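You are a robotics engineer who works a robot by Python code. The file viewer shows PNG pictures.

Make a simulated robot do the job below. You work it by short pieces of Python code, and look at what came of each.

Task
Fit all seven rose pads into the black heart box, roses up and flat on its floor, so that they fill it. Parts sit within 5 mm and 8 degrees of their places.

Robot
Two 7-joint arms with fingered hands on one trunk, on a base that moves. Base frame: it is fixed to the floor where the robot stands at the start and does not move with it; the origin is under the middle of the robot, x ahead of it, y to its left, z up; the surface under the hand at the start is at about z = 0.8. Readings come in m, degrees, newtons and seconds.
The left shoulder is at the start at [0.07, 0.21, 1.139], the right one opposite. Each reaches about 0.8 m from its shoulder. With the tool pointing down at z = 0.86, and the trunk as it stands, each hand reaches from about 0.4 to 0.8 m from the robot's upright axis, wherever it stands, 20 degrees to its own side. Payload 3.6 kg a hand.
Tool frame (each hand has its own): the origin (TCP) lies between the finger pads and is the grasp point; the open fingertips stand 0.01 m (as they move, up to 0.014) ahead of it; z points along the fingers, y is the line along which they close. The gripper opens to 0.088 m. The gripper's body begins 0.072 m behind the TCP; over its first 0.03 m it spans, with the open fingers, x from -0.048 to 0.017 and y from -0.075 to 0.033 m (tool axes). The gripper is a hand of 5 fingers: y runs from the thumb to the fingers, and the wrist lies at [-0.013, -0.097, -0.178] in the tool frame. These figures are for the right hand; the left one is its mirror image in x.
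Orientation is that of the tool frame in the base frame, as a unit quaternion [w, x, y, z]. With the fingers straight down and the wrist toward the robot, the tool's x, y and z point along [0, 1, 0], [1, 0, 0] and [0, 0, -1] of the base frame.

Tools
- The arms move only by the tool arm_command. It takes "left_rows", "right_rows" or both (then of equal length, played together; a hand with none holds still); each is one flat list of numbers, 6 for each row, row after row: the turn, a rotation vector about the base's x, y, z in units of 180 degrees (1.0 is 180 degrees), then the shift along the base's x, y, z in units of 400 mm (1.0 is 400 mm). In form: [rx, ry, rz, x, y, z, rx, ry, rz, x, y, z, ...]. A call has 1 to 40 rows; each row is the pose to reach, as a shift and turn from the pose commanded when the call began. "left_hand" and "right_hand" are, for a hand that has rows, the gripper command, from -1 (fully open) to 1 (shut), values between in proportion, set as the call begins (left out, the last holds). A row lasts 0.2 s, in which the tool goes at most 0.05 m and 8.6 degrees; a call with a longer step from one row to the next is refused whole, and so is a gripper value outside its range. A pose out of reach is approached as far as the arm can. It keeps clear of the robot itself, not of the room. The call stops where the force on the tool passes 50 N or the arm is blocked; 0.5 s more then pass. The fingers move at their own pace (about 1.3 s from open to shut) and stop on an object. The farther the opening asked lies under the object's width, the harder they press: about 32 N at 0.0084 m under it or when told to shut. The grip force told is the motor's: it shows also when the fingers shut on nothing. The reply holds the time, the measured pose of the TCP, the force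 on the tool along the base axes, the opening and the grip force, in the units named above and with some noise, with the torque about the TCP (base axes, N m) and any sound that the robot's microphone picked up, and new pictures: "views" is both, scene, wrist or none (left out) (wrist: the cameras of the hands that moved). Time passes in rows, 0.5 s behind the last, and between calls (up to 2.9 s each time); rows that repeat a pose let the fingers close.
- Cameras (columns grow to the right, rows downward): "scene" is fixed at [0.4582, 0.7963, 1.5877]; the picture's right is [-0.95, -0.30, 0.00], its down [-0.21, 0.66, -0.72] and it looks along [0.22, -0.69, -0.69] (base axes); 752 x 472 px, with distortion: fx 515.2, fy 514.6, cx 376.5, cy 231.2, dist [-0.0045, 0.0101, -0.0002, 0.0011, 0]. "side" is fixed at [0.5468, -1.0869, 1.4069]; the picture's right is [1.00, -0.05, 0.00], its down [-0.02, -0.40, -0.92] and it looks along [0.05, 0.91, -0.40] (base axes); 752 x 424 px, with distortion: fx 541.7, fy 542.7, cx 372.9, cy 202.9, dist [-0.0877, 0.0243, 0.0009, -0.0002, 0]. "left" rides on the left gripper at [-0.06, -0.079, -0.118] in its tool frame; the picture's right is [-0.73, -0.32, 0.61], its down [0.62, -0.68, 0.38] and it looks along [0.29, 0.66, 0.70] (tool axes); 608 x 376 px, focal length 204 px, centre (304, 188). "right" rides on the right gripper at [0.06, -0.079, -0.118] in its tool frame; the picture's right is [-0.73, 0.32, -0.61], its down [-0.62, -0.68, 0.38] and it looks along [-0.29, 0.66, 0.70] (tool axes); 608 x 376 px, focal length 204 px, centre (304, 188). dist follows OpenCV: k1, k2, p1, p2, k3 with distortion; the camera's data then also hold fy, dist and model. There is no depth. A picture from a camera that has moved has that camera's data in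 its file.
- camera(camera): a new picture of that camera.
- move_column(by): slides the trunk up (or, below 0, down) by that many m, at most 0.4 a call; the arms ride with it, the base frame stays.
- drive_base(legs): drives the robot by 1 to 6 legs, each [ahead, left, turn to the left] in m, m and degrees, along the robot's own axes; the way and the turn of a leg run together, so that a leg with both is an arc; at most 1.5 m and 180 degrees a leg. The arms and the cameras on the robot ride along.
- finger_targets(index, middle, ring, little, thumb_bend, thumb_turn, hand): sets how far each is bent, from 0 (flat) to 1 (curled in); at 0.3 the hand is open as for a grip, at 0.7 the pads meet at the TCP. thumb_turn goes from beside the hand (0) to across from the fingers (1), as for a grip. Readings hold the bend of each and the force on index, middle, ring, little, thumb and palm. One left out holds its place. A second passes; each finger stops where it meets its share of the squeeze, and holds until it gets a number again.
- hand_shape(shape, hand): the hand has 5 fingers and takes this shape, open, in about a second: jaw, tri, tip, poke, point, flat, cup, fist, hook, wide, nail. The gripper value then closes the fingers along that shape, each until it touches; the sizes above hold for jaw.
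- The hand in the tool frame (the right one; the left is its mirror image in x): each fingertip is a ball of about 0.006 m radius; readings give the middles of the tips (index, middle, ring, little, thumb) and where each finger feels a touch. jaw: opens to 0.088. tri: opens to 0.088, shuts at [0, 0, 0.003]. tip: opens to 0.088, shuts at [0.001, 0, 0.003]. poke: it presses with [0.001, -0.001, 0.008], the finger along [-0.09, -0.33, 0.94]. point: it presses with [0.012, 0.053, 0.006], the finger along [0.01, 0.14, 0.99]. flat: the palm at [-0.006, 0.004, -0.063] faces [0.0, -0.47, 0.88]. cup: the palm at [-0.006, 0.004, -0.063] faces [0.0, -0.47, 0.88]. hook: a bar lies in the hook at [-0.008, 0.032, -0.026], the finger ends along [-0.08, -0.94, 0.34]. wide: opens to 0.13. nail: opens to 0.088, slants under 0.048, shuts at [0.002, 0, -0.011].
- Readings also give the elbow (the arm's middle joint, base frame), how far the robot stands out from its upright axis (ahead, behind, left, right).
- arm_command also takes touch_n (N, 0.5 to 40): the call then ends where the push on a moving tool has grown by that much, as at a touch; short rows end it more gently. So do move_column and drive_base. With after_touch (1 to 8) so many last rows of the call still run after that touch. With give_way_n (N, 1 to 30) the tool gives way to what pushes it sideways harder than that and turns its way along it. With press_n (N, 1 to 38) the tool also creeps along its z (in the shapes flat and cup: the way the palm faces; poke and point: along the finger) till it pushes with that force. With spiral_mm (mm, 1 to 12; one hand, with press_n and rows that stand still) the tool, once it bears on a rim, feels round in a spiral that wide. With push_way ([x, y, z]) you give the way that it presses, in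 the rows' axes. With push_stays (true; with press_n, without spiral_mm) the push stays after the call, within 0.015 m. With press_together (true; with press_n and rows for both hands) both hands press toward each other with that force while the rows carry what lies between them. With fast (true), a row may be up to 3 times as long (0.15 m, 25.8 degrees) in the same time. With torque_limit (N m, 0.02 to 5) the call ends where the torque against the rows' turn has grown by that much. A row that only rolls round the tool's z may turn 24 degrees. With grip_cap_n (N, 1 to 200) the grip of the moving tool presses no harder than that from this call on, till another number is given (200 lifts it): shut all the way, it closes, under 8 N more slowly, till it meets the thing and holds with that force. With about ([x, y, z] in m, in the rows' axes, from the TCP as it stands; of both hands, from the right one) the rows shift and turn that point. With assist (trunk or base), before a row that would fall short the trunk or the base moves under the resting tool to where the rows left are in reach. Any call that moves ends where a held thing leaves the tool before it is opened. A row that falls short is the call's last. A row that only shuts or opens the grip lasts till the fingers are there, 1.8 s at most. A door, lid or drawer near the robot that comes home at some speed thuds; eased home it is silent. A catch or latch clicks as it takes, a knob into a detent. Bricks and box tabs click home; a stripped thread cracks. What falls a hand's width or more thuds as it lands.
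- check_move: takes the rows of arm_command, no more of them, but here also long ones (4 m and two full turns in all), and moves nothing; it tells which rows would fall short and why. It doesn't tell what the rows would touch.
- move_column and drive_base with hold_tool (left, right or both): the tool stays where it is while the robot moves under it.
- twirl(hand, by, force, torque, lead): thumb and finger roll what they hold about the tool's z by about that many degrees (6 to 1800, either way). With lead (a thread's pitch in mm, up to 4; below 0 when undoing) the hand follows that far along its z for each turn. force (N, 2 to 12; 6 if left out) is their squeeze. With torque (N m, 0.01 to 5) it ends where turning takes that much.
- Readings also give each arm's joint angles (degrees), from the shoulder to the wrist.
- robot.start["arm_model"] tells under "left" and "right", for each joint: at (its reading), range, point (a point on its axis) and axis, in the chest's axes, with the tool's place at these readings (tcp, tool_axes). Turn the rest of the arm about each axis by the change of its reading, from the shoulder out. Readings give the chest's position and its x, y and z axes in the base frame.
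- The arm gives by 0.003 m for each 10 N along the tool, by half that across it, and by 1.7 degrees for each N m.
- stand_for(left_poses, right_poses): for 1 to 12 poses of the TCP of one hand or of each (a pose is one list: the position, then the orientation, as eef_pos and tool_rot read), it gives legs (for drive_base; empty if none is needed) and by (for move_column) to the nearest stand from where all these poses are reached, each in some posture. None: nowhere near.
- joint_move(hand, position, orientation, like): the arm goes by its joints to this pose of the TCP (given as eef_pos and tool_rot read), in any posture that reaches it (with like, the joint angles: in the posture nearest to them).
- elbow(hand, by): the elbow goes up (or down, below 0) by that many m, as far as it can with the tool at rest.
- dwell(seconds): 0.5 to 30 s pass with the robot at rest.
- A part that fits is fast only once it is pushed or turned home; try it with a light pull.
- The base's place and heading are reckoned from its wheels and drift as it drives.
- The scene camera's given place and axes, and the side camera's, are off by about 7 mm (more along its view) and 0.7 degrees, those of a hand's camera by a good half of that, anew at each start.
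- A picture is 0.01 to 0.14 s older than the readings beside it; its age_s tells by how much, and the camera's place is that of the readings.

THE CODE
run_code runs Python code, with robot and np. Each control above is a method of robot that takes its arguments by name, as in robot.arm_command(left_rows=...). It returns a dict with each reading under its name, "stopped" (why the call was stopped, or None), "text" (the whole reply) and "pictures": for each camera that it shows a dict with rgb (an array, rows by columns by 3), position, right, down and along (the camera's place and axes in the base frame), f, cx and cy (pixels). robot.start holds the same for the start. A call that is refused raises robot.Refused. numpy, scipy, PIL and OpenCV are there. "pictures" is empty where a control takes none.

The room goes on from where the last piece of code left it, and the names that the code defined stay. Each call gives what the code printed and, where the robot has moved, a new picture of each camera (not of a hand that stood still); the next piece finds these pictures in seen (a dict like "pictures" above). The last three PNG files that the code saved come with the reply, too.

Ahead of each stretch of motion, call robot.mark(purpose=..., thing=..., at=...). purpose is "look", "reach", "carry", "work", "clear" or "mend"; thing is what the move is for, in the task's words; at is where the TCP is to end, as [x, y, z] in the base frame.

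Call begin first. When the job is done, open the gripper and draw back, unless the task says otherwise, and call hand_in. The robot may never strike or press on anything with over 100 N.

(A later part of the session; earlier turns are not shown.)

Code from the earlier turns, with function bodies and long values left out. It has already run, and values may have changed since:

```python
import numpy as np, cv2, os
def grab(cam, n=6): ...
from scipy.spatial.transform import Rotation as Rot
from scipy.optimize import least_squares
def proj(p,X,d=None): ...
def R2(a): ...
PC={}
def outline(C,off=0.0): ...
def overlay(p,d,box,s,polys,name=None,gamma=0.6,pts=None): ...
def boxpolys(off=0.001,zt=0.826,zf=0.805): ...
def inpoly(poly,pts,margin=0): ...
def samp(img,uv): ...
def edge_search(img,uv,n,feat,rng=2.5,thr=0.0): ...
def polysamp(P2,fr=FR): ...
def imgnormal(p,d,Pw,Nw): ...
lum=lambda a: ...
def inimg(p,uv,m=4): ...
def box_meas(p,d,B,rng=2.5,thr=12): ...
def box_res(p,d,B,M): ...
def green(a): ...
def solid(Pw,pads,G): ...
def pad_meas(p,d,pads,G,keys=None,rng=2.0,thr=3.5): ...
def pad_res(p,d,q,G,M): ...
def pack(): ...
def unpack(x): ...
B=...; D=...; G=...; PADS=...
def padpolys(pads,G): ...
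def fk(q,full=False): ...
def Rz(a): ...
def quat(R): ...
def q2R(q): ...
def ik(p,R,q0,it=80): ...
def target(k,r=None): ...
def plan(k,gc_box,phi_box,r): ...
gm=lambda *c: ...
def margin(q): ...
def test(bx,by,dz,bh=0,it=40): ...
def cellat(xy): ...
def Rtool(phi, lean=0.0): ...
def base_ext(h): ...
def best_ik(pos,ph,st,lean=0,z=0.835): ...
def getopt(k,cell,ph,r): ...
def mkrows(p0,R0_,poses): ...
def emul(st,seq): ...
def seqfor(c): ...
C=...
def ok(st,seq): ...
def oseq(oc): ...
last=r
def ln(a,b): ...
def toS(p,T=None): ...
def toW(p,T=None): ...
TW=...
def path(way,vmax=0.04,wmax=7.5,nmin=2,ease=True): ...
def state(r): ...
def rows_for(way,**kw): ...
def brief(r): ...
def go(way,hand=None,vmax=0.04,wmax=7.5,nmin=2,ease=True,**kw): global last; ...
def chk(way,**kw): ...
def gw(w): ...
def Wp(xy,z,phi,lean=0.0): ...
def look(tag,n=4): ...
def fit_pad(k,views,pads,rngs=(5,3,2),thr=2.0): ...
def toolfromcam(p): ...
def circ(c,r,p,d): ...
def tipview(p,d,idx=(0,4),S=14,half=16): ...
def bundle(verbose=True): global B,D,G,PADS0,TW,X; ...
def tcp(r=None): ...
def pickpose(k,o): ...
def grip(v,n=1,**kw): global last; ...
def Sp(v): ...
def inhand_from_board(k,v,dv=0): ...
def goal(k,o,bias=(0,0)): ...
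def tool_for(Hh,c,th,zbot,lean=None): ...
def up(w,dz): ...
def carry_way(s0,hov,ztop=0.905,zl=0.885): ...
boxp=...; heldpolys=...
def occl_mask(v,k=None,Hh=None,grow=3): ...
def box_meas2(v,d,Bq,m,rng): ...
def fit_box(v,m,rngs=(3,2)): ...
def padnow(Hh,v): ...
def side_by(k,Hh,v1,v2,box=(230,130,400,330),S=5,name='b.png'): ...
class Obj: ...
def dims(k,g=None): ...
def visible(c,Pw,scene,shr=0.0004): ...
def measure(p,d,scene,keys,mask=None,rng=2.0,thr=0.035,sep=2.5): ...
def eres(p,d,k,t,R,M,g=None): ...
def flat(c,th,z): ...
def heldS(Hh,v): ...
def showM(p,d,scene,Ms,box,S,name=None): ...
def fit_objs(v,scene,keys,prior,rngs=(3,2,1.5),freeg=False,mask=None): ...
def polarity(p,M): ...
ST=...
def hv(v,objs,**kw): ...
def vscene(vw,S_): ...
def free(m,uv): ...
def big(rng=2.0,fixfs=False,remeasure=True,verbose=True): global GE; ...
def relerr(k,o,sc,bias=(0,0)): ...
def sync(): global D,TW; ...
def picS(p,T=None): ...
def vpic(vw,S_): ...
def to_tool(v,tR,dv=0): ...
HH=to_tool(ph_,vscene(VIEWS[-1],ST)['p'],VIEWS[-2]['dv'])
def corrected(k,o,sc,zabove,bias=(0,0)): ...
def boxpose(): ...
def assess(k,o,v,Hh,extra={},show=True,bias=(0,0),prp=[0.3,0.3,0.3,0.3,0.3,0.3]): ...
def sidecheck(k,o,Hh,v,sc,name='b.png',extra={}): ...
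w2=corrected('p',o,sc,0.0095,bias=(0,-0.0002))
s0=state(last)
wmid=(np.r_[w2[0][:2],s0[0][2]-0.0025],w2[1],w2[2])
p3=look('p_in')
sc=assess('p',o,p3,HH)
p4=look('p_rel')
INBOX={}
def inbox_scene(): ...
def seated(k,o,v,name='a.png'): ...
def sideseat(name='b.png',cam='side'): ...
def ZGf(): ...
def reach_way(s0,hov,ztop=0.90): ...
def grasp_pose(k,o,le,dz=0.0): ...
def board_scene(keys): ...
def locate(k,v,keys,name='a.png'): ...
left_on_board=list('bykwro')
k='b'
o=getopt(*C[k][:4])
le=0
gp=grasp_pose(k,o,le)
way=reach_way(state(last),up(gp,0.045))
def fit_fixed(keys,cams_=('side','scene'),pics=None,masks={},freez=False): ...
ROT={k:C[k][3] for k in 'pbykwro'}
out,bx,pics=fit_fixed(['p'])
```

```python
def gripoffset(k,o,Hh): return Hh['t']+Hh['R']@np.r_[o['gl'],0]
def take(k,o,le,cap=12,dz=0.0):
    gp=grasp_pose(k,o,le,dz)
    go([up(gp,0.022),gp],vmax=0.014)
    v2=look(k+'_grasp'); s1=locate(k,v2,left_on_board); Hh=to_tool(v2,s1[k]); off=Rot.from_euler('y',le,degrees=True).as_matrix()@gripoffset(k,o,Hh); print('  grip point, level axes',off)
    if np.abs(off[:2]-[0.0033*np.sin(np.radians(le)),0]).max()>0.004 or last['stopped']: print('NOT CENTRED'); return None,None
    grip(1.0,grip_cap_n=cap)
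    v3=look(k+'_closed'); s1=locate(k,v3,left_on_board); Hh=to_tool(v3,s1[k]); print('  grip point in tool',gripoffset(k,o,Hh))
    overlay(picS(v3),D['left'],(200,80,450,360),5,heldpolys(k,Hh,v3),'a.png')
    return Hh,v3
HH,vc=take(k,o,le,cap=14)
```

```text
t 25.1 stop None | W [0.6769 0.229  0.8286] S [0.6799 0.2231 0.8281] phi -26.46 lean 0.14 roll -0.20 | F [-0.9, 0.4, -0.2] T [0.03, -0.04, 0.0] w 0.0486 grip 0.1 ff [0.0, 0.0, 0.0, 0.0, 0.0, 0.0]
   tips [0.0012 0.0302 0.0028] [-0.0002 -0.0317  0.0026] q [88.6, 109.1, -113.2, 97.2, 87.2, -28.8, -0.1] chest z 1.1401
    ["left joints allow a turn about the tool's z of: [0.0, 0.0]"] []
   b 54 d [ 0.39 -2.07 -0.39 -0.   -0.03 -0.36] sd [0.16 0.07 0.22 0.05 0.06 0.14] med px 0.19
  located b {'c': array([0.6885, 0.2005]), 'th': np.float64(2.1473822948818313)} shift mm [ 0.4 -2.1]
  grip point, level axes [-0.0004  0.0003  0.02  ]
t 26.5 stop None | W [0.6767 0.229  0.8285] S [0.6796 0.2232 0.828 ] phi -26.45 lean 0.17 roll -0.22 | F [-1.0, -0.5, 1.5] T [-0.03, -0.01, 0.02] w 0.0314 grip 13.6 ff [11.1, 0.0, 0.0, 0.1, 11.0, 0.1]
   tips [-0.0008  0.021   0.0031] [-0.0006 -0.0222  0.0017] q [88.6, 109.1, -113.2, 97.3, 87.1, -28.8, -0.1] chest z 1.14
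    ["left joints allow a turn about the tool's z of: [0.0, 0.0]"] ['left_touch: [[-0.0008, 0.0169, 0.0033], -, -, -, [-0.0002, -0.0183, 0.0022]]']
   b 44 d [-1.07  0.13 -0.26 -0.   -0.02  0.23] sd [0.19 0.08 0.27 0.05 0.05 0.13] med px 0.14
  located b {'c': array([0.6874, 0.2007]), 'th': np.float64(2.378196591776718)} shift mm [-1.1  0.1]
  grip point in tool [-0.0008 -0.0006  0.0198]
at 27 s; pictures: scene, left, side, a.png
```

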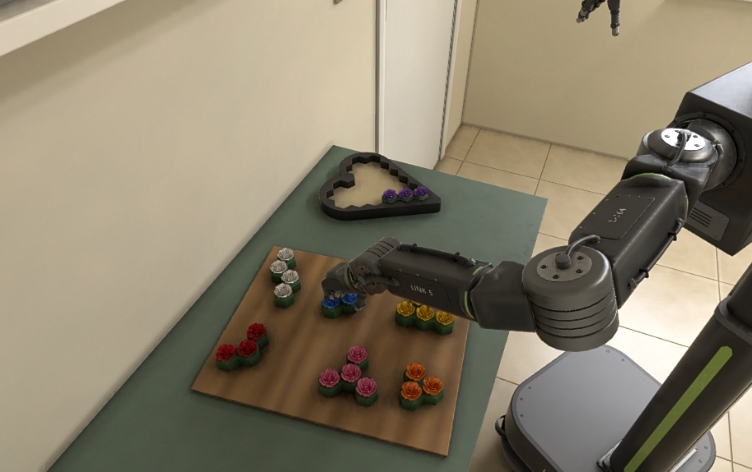

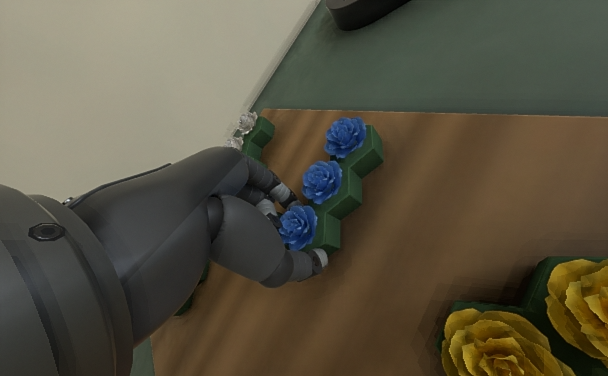

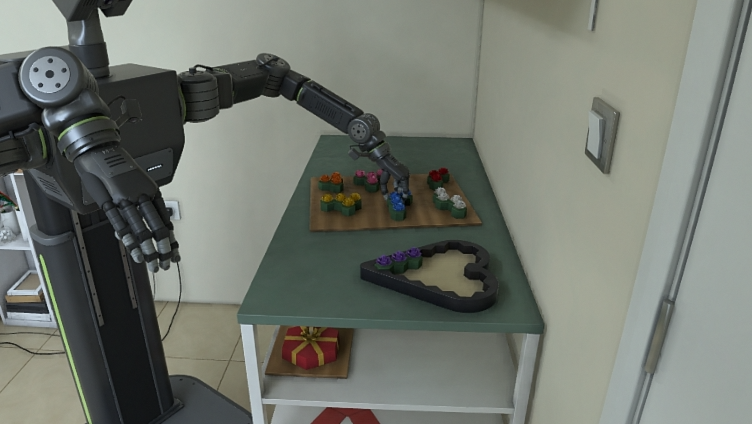

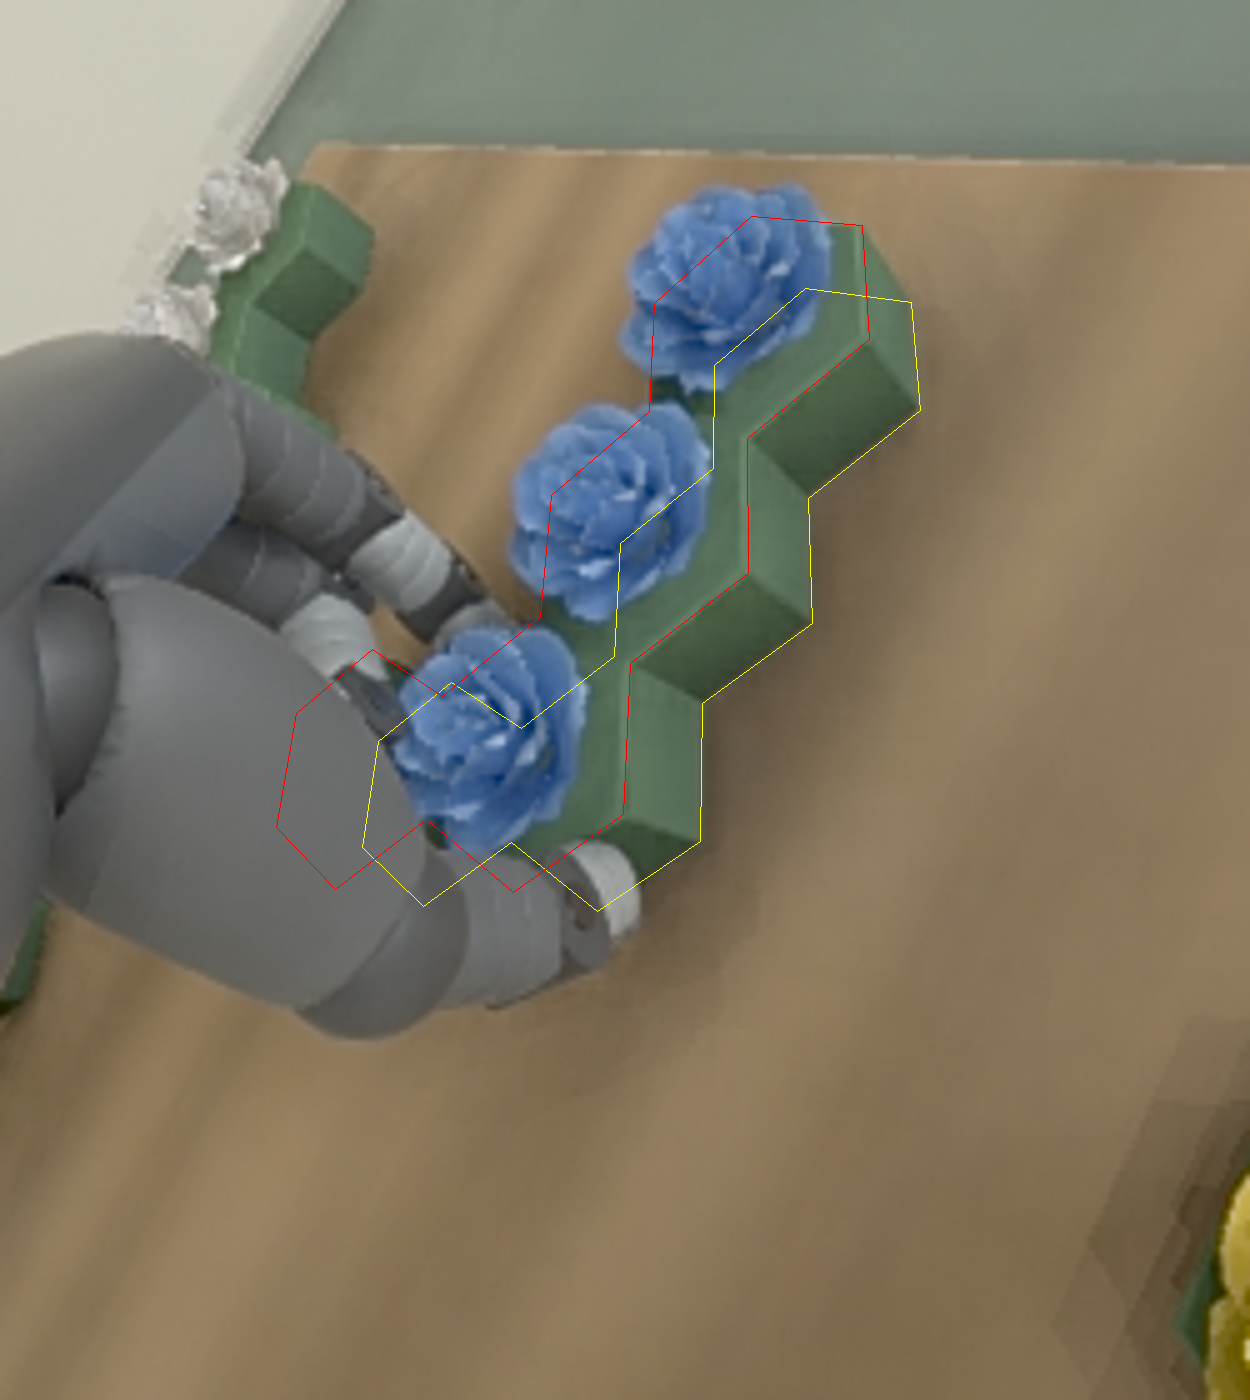

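```python
NAME=dict(p='purple',b='blue',y='yellow',k='pink',w='white',r='red',o='orange')
INBOX['p']=dict(c=target('p')[0]+[0.0005,0.0],th=-60.0)
def carry(k,o,Hh,zab=0.046,zend=0.0,**kw):
    c,th=goal(k,o); hov=tool_for(Hh,c,th,B['zf']+zab); way=carry_way(state(last),hov)
    if not chk(way,vmax=0.036): return None
    robot.mark(purpose='carry',thing=NAME[k]+' rose pad',at=[float(x) for x in tool_for(Hh,c,th,B['zf']+zend)[0]])
    go(way,vmax=0.036); return look(k+'_boxhover')
def assess(k,o,v,Hh,bias=(0,0),prp=[0.4,0.4,0.4,1,1,0.5],others=True,name='a.png',box=(150,40,520,376)):
    scn={'box':boxpose(),k:heldS(Hh,v)}; ex=inbox_scene(); scn.update(ex); keys=['box',k]
    pr={'box':[1.5,1.5,0.7,0.08,0.08,0.15],k:prp}
    s1,M1=fit_objs(v,scn,keys,pr)
    if others and ex:
        Rr=s1['box'][1]@scn['box'][1].T
        for a in ex: s1[a]=(s1['box'][0]+Rr@(ex[a][0]-scn['box'][0]),Rr@ex[a][1]); pr[a]=[1,1,0.05,0.02,0.02,0.7]
        s2,M2=fit_objs(v,s1,list(ex),pr,rngs=(2,1.5)); M1.update(M2); s1=s2
        for a in ex: print('   ',a,end=''); relerr(a,dict(r=ROT[a]),s1)
    showM(picS(v),D['left'],s1,M1,box,4,name)
    print(' HELD',end=''); relerr(k,o,s1,bias); return s1
vh=carry(k,o,HH)
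left_on_board.remove(k)
sc=assess(k,o,vh,HH); side_by(k,HH,vc,vh,box=(230,100,400,320),name='c.png'); sv=sidecheck(k,o,HH,vh,sc)
```

```text
14 every row is in reach
t 29.8 stop None | W [ 0.722  -0.1011  0.877 ] S [ 0.7212 -0.1074  0.8766] phi -93.75 lean 0.15 roll 0.06 | F [0.4, -0.5, -0.4] T [-0.01, -0.01, -0.02] w 0.0288 grip 14.2 ff [12.4, 0.1, 0.0, 0.1, 12.4, 0.0]
   tips [-0.0008  0.021   0.0031] [-0.0018 -0.0217  0.0023] q [84.2, 59.2, -97.2, 67.0, 124.9, -55.5, -62.0] chest z 1.139
    ["left joints allow a turn about the tool's z of: [30.0, -160.0]"] ['left_touch: [[-0.0004, 0.0168, 0.0035], -, -, -, [-0.0015, -0.0178, 0.0018]]']
   box 53 d [ 0.02 -0.07  0.2   0.03  0.16 -0.06] sd [0.13 0.23 0.29 0.09 0.09 0.09] med px 0.28
   b 48 d [-0.03  1.09  0.86  1.   -1.55  2.02] sd [0.07 0.42 0.58 0.42 0.39 0.29] med px 0.12
   p 27 d [ 0.16 -0.9  -0.   -0.   -0.   -0.05] sd [0.13 0.07 0.05 0.02 0.02 0.14] med px 0.29
    p  pad error in box frame mm [ 0.73 -0.88] turn -0.05 above floor -0.0 tilt [-0.  0.]
 HELD  pad error in box frame mm [0.56 1.04] turn 2.05 above floor 47.5 tilt [-1.61 -0.83]
at 30 s; pictures: scene, left, side, a.png, c.png, b.png
```

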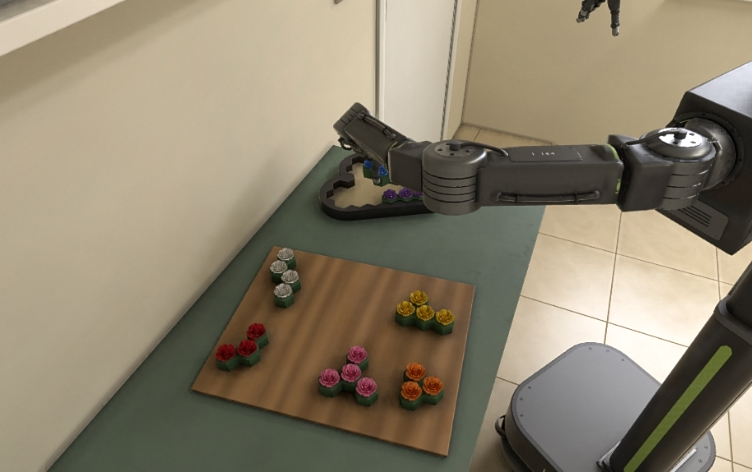

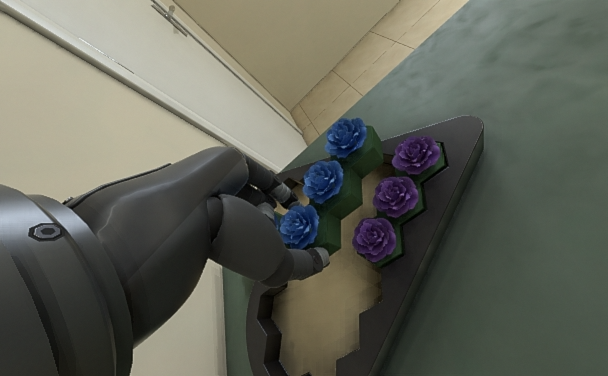

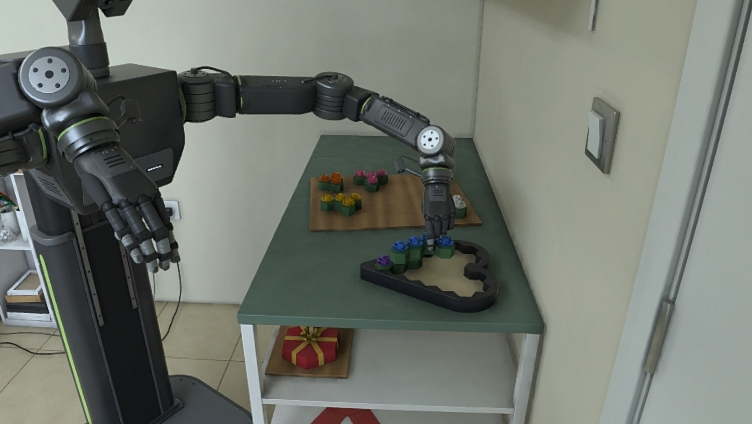

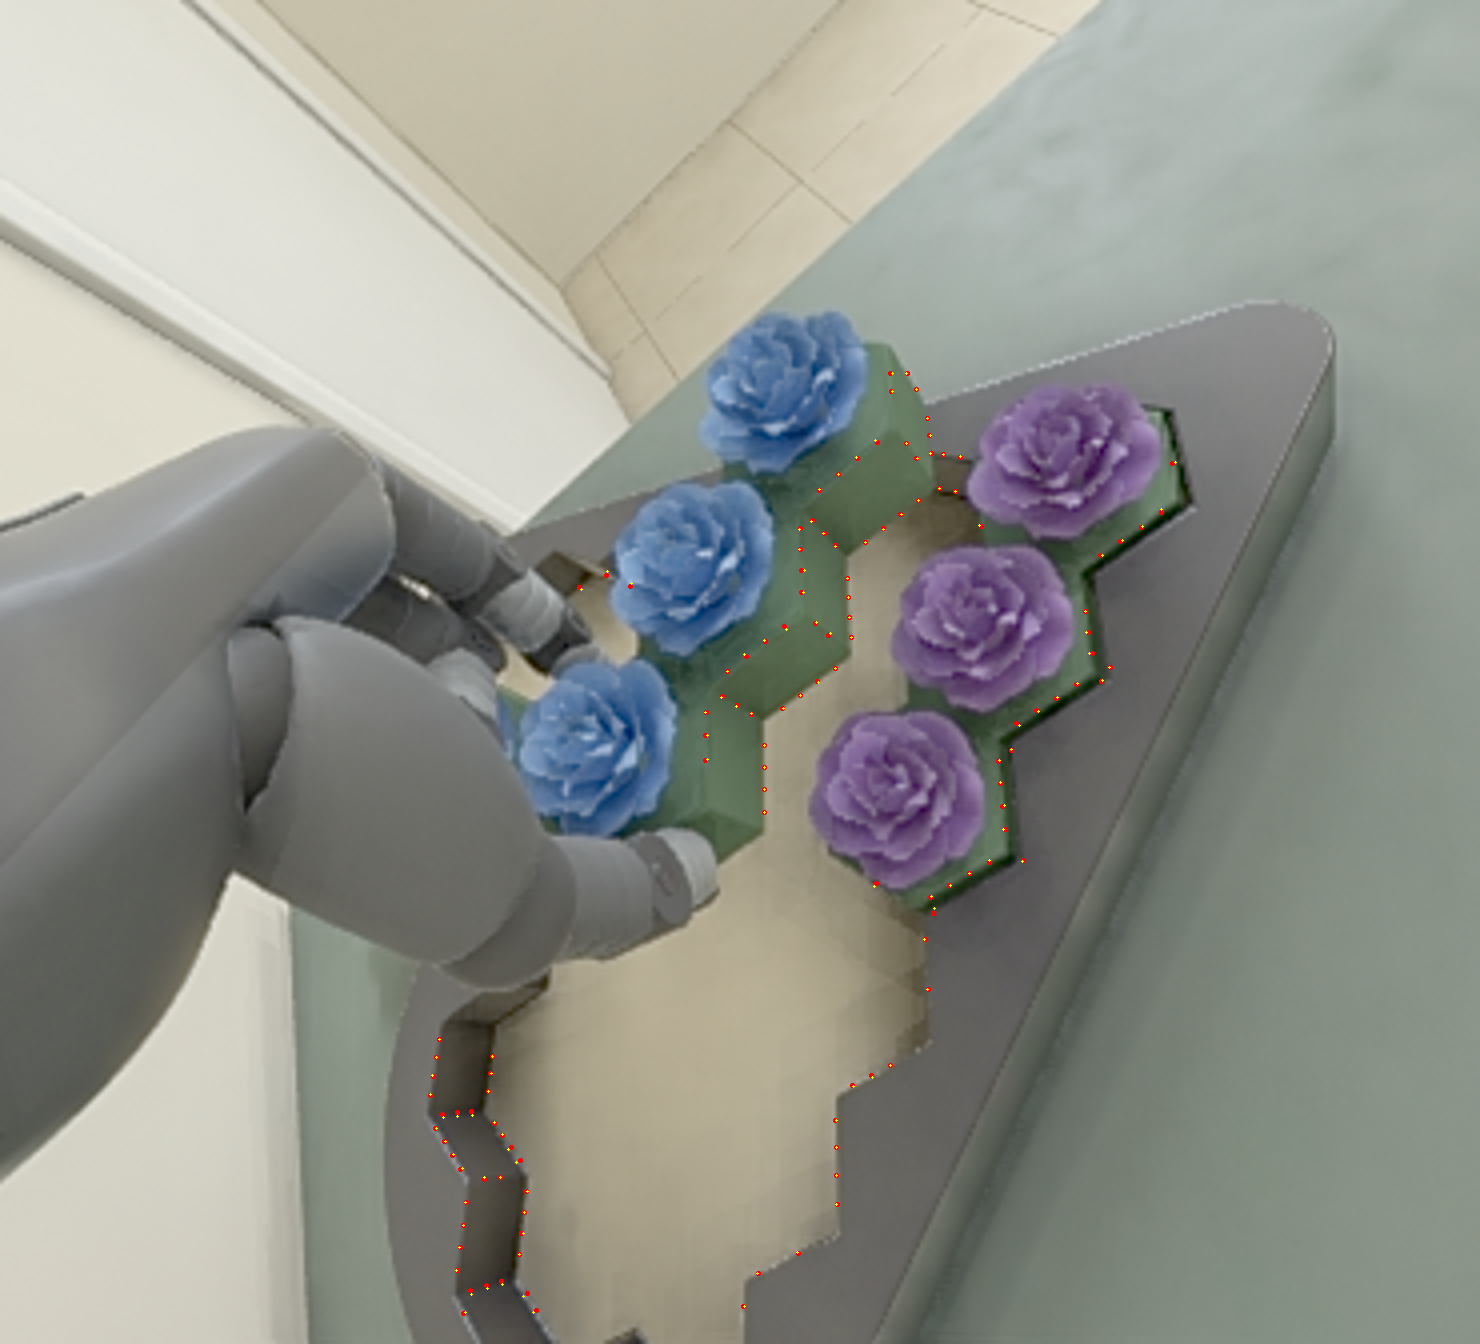

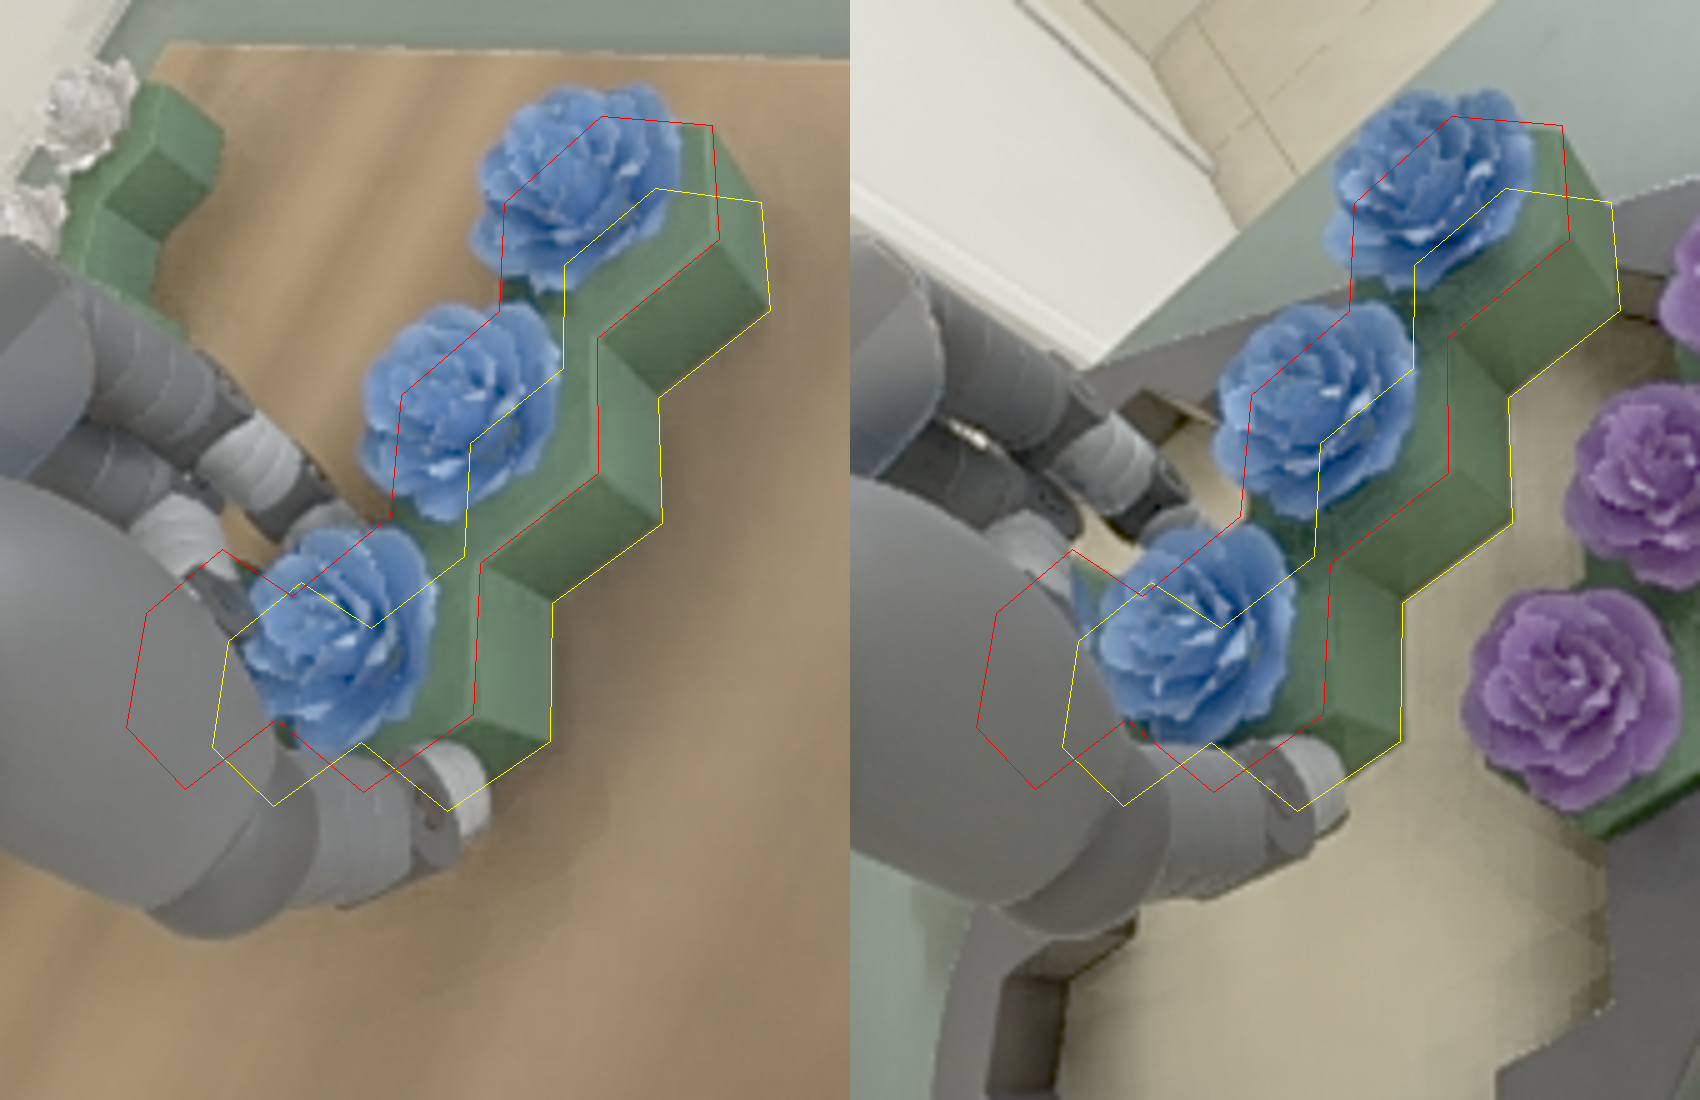

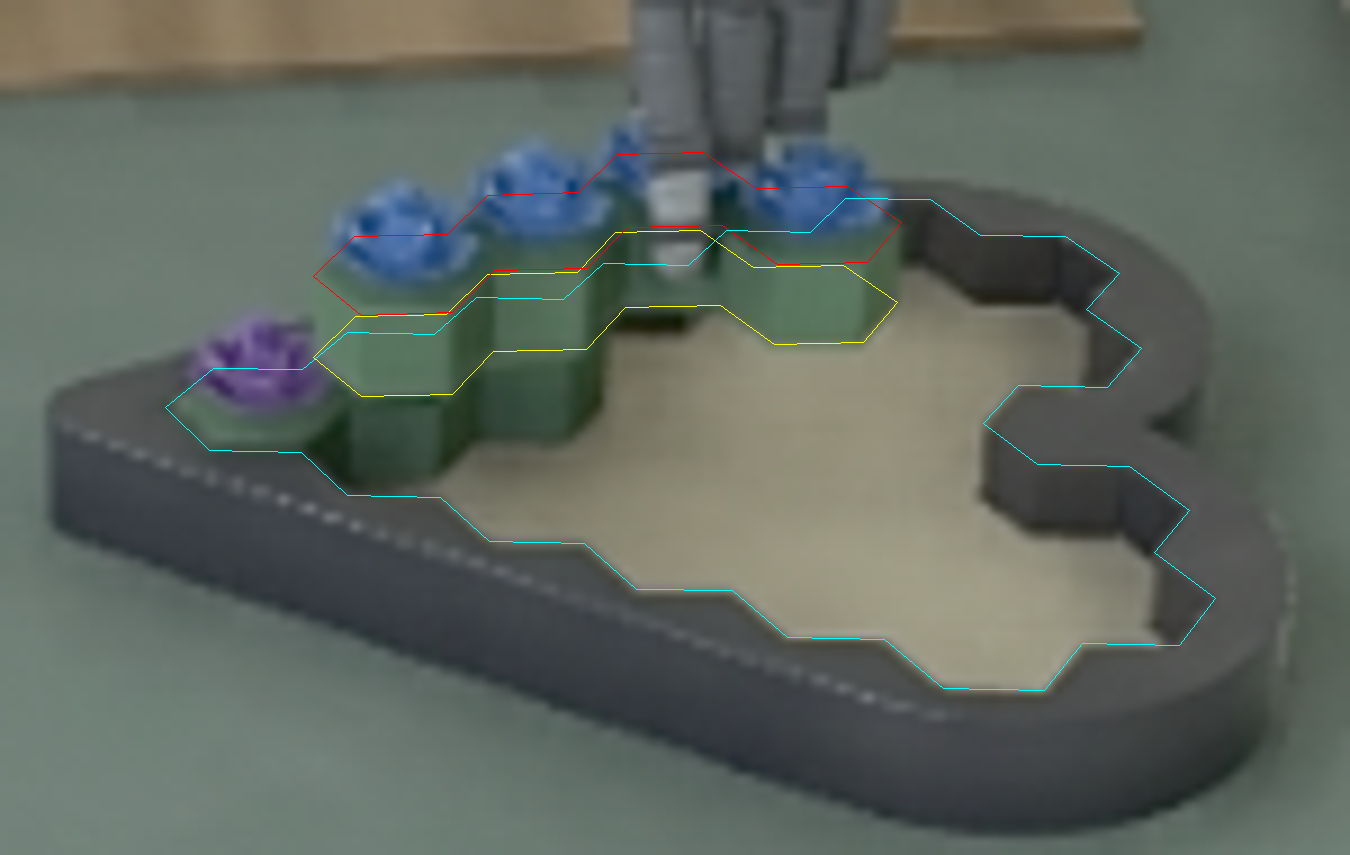

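```python
def hand_caps(v):
    ti,tt=v['tips'][0],v['tips'][4]
    ch=[([ti,[0,ti[1]+0.004,-0.011],[0,max(0.034,ti[1]+0.002),-0.03],[-0.003,0.024,-0.065]],0.0085),([tt,[0,tt[1]-0.005,-0.018],[0,-0.032,-0.045],[0,-0.03,-0.08]],0.012)]
    for x in (0.008,0.022,0.036): ch.append(([[x,-0.004,-0.04],[x,0.003,-0.028],[x,0.025,-0.03],[x,0.024,-0.065]],0.008))
    ch.append(([[0.012,0.008,-0.07],[0.013,-0.04,-0.115],[0.013,-0.097,-0.178]],0.034))
    out=[]
    for P,r in ch:
        P=np.array(P,float)
        for a,b in zip(P[:-1],P[1:]): out+=[(a+(b-a)*f,r) for f in np.linspace(0,1,5)]
    return out
def fixed_mask(c,pic,v):
    p,R=Sp(v); m=np.zeros(pic['rgb'].shape[:2],np.uint8)
    for a,r in hand_caps(v): cv2.fillConvexPoly(m,proj(pic,circ(p+R@a,r,pic,D[c]),D[c]).round().astype(np.int32),1)
    return cv2.dilate(m,np.ones((3,3),np.uint8))
def joint(k,o,v,Hh,fixed=('side',),prp=[0.7,0.7,0.7,1.5,1.5,1.5],rngs=(2.5,1.5,1.2),bias=(0,0),others=True,pics=None,show=True):
    """held pad, seated pads and hand camera, all against the box"""
    pics=pics or {c:grab(c,8) for c in fixed}; masks={c:fixed_mask(c,pics[c],v) for c in pics}; hm=occl_mask(v,grow=2); p=picS(v)
    h0=heldS(Hh,v); pv_=Sp(v)[0]; ex=list(INBOX) if others else []
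    x=np.zeros(12+3*len(ex))
    def sc(x,handview=False):
        Rh=Rot.from_rotvec(np.radians(x[3:6])).as_matrix(); mv=lambda t,R:(pv_+x[:3]/1000+Rh@(t-pv_),Rh@R)
        s={'box':boxpose()}; s.update(inbox_scene())
        for i,a in enumerate(ex): e=x[12+3*i:15+3*i]; s[a]=(s[a][0]+np.r_[e[:2]/1000,0],Rz(e[2])@s[a][1])
        s[k]=mv(pv_+x[6:9]/1000+Rot.from_rotvec(np.radians(x[9:12])).as_matrix()@(h0[0]-pv_),Rot.from_rotvec(np.radians(x[9:12])).as_matrix()@h0[1])
        if handview: s={a:(pv_+Rh.T@(t-pv_-x[:3]/1000),Rh.T@R) for a,(t,R) in s.items()}
        return s
    pr=np.r_[1.2,1.2,0.7,0.08,0.08,0.15,prp,np.tile([0.7,0.7,0.5],len(ex))]
    for rng in rngs:
        Mh=measure(p,D['left'],sc(x,True),['box',k]+ex,hm,rng); Ms={c:measure(pics[c],D[c],sc(x),[k],masks[c],min(rng,1.5),sep=2.0) for c in pics}
        po={c:polarity(pics[c],Ms[c][k]) for c in pics}
        def f(x):
            s=sc(x,True); r=[eres(p,D['left'],a,*s[a],M)/0.25 for a,M in Mh.items()]; s=sc(x)
            r+=[(eres(pics[c],D[c],k,*s[k],Ms[c][k])+ST['pol'][c]*po[c]*np.clip(Ms[c][k][:,5]/0.2,0.4,1))/0.22 for c in pics if len(Ms[c][k])]
            r=np.concatenate(r); return np.r_[np.sign(r)*1.5*np.sqrt(np.log1p((r/1.5)**2)),x/pr]
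        s=least_squares(f,x); x=s.x
    print('  hand',x[:6].round(2),'slip',x[6:12].round(2),{a:len(M) for a,M in Mh.items()},{c:len(Ms[c][k]) for c in pics})
    S_=sc(x)
    for a in ex: print('   ',a,end=''); relerr(a,dict(r=ROT[a]),S_)
    print(' HELD',end=''); relerr(k,o,S_,bias)
    if show:
        showM(p,D['left'],sc(x,True),Mh,(150,40,520,376),4,'a.png')
        for c in list(pics)[:1]:
            O=outline(PC[k]['L'],G['off']); pol=[(np.c_[O,np.full(len(O),z)]@S_[k][1].T+S_[k][0],col) for z,col in ((0,'yellow'),(G['h'],'red'))]
            overlay(pics[c],D[c],(355,215,505,315),9,pol+boxp()[:1],'b.png')
    return sc(x,True),to_tool(v,sc(x,True)[k])
sc,H2=joint(k,o,vh,HH)
print('grip point',gripoffset(k,o,H2))
```

```text
hand [-0.18  0.17  0.29 -0.   -0.07  0.09] slip [-0.89  0.96  0.82  0.59 -0.95  1.59] {'box': 80, 'b': 48, 'p': 29} {'side': 64}
    p  pad error in box frame mm [ 0.81 -1.04] turn 0.08 above floor 0.0 tilt [0. 0.]
 HELD  pad error in box frame mm [0.52 0.58] turn 1.66 above floor 47.2 tilt [-0.96 -0.37]
grip point [-0.0015 -0.0017  0.019 ]
at 30 s; pictures: a.png, b.png
```

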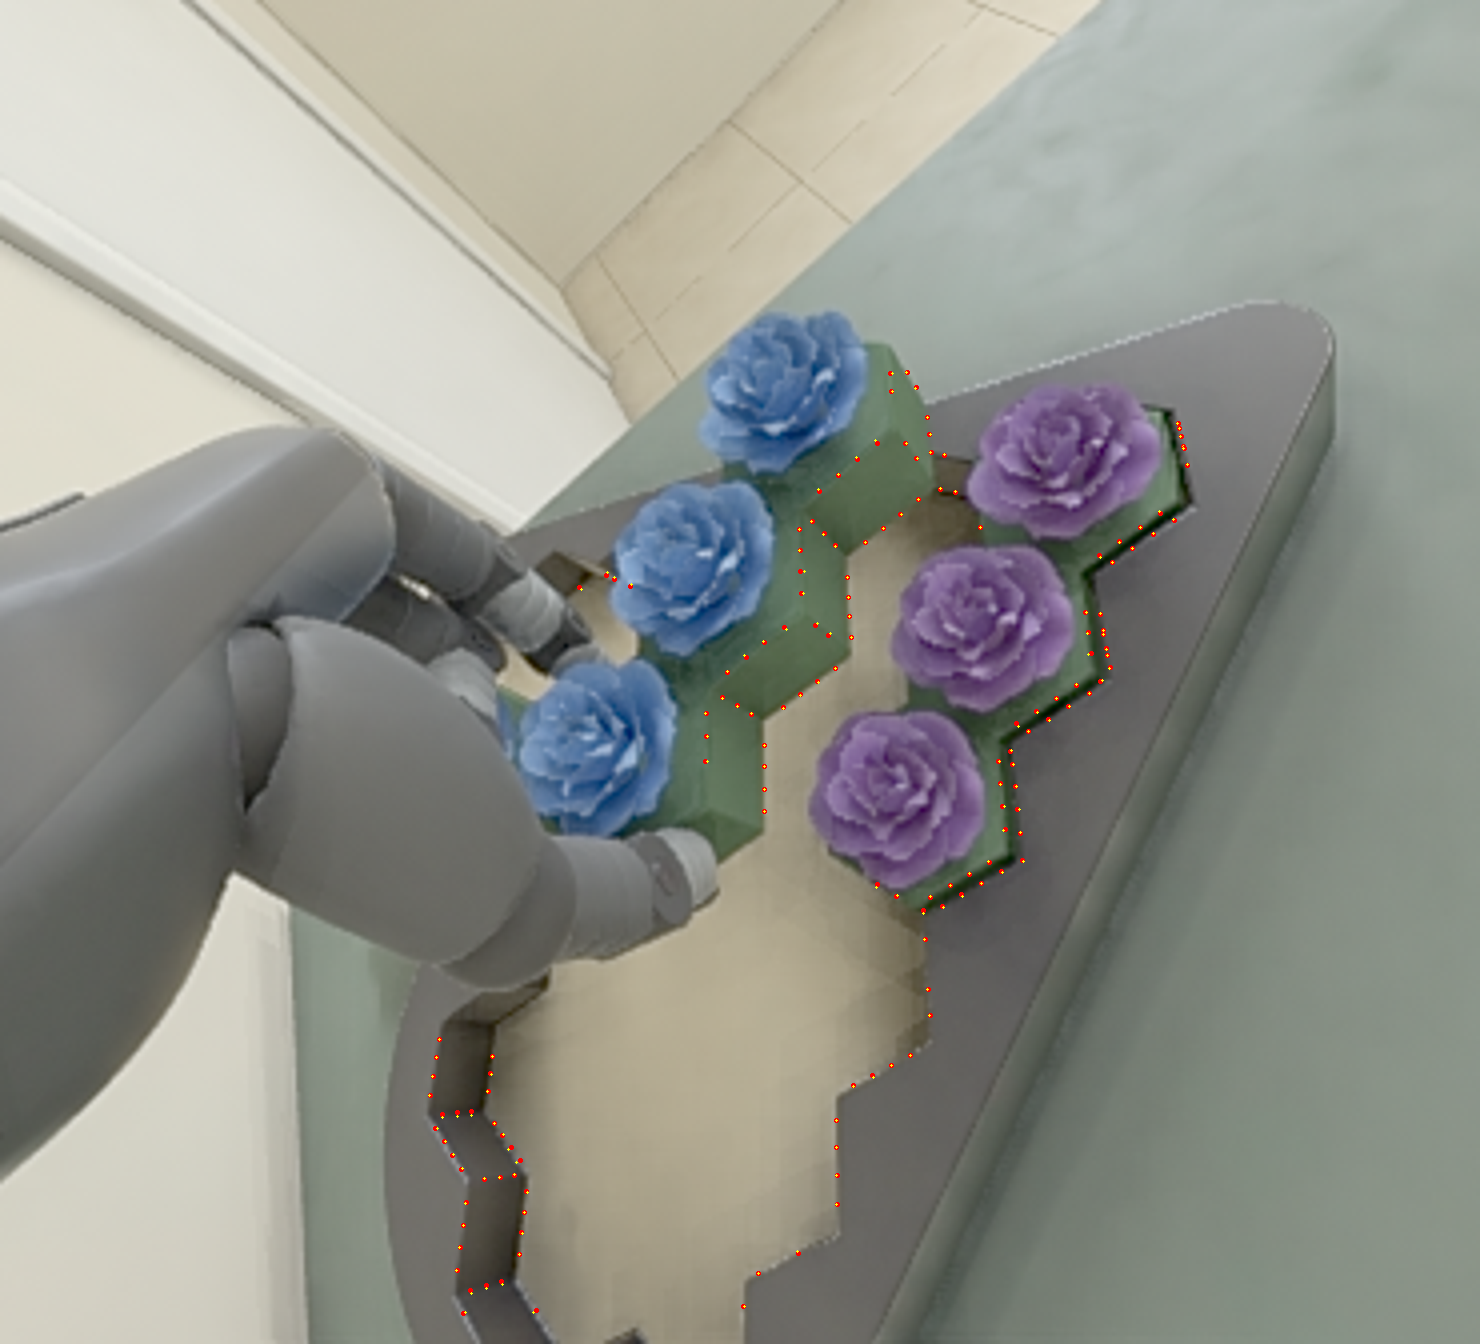

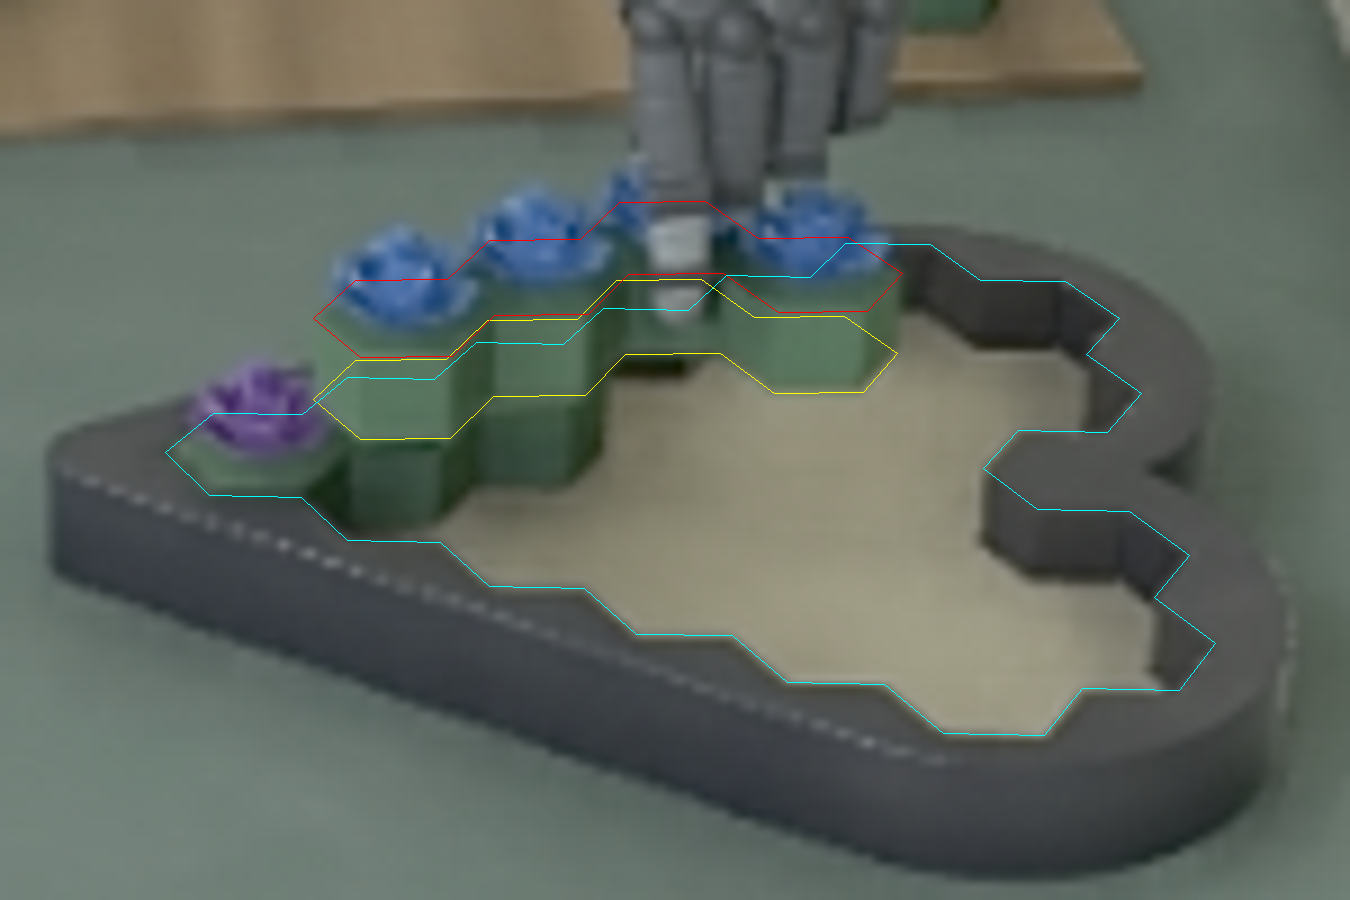

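```python
INBOX['p']=dict(c=target('p')[0]+[0.0003,-0.0002],th=-60.0)
def corrected(k,o,sc,zabove,bias=(0,0),bturn=0.0,fixtilt=0.8):
    tb,Rb=sc['box']; tp,Rp=sc[k]; p,R=tcp(last); pS=toS(p); RS=Rz(TW[3])@R
    t_in=RS.T@(tp-pS); R_in=RS.T@Rp
    Rdes=Rb@Rz(o['r']+bturn)@R_in.T; y=Rdes[:,1]; phi=np.degrees(np.arctan2(y[1],y[0])); Lm=Rtool(phi).T@Rdes; le=np.degrees(np.arctan2(Lm[0,2],Lm[0,0]))
    le0=state(last)[2]; le=le0+fixtilt*(le-le0)
    Rn=Rtool(phi,le); pn=tb+Rb@np.r_[target(k)[0]+np.array(bias),zabove]-Rn@t_in
    return (toW(pn),phi-TW[3],le)
def lower(w,first=0.25,vmax=0.006,**kw):
    s0=state(last); wm=(np.r_[w[0][:2],s0[0][2]+first*(w[0][2]-s0[0][2])],w[1],w[2]); return go([wm,w],vmax=vmax,**kw)
w1=corrected(k,o,sc,0.0255); print(w1,state(last))
r=lower(w1,touch_n=2.5,vmax=0.005,ease=False)
v5=look('b_rim'); sc,H3_=joint(k,o,v5,H2,prp=[0.3,0.3,0.3,0.5,0.5,0.5],others=False)
```

```text
(array([ 0.7221, -0.1022,  0.8551]), np.float64(-95.3995931586539), np.float64(-0.6206337385385858)) (array([ 0.722 , -0.1011,  0.877 ]), np.float64(-93.74722372708148), np.float64(0.15120011966832472))
t 31.4 stop None | W [ 0.7225 -0.1022  0.8546] S [ 0.7216 -0.1085  0.8541] phi -95.44 lean -0.53 roll 0.46 | F [0.1, 1.0, -0.7] T [0.01, -0.01, 0.0] w 0.0288 grip 13.4 ff [12.4, 0.0, 0.0, 0.0, 12.4, 0.0]
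   tips [-0.0007  0.0184  0.0036] [-0.0018 -0.0217  0.0023] q [80.6, 57.0, -95.7, 62.9, 127.0, -56.1, -66.8] chest z 1.139
    ["left joints allow a turn about the tool's z of: [30.0, -30.0]"] ['left_touch: [[-0.0004, 0.0162, 0.0036], -, -, -, [-0.0013, -0.0174, 0.002]]']
  hand [-0.21 -0.57  0.29  0.07 -0.13  0.07] slip [-0.08  0.32 -0.23 -0.59 -0.02  0.09] {'box': 68, 'b': 31} {'side': 66}
 HELD  pad error in box frame mm [ 0.33 -0.7 ] turn 0.04 above floor 25.0 tilt [-0.41  0.54]
at 31 s; pictures: scene, left, side, a.png, b.png
```

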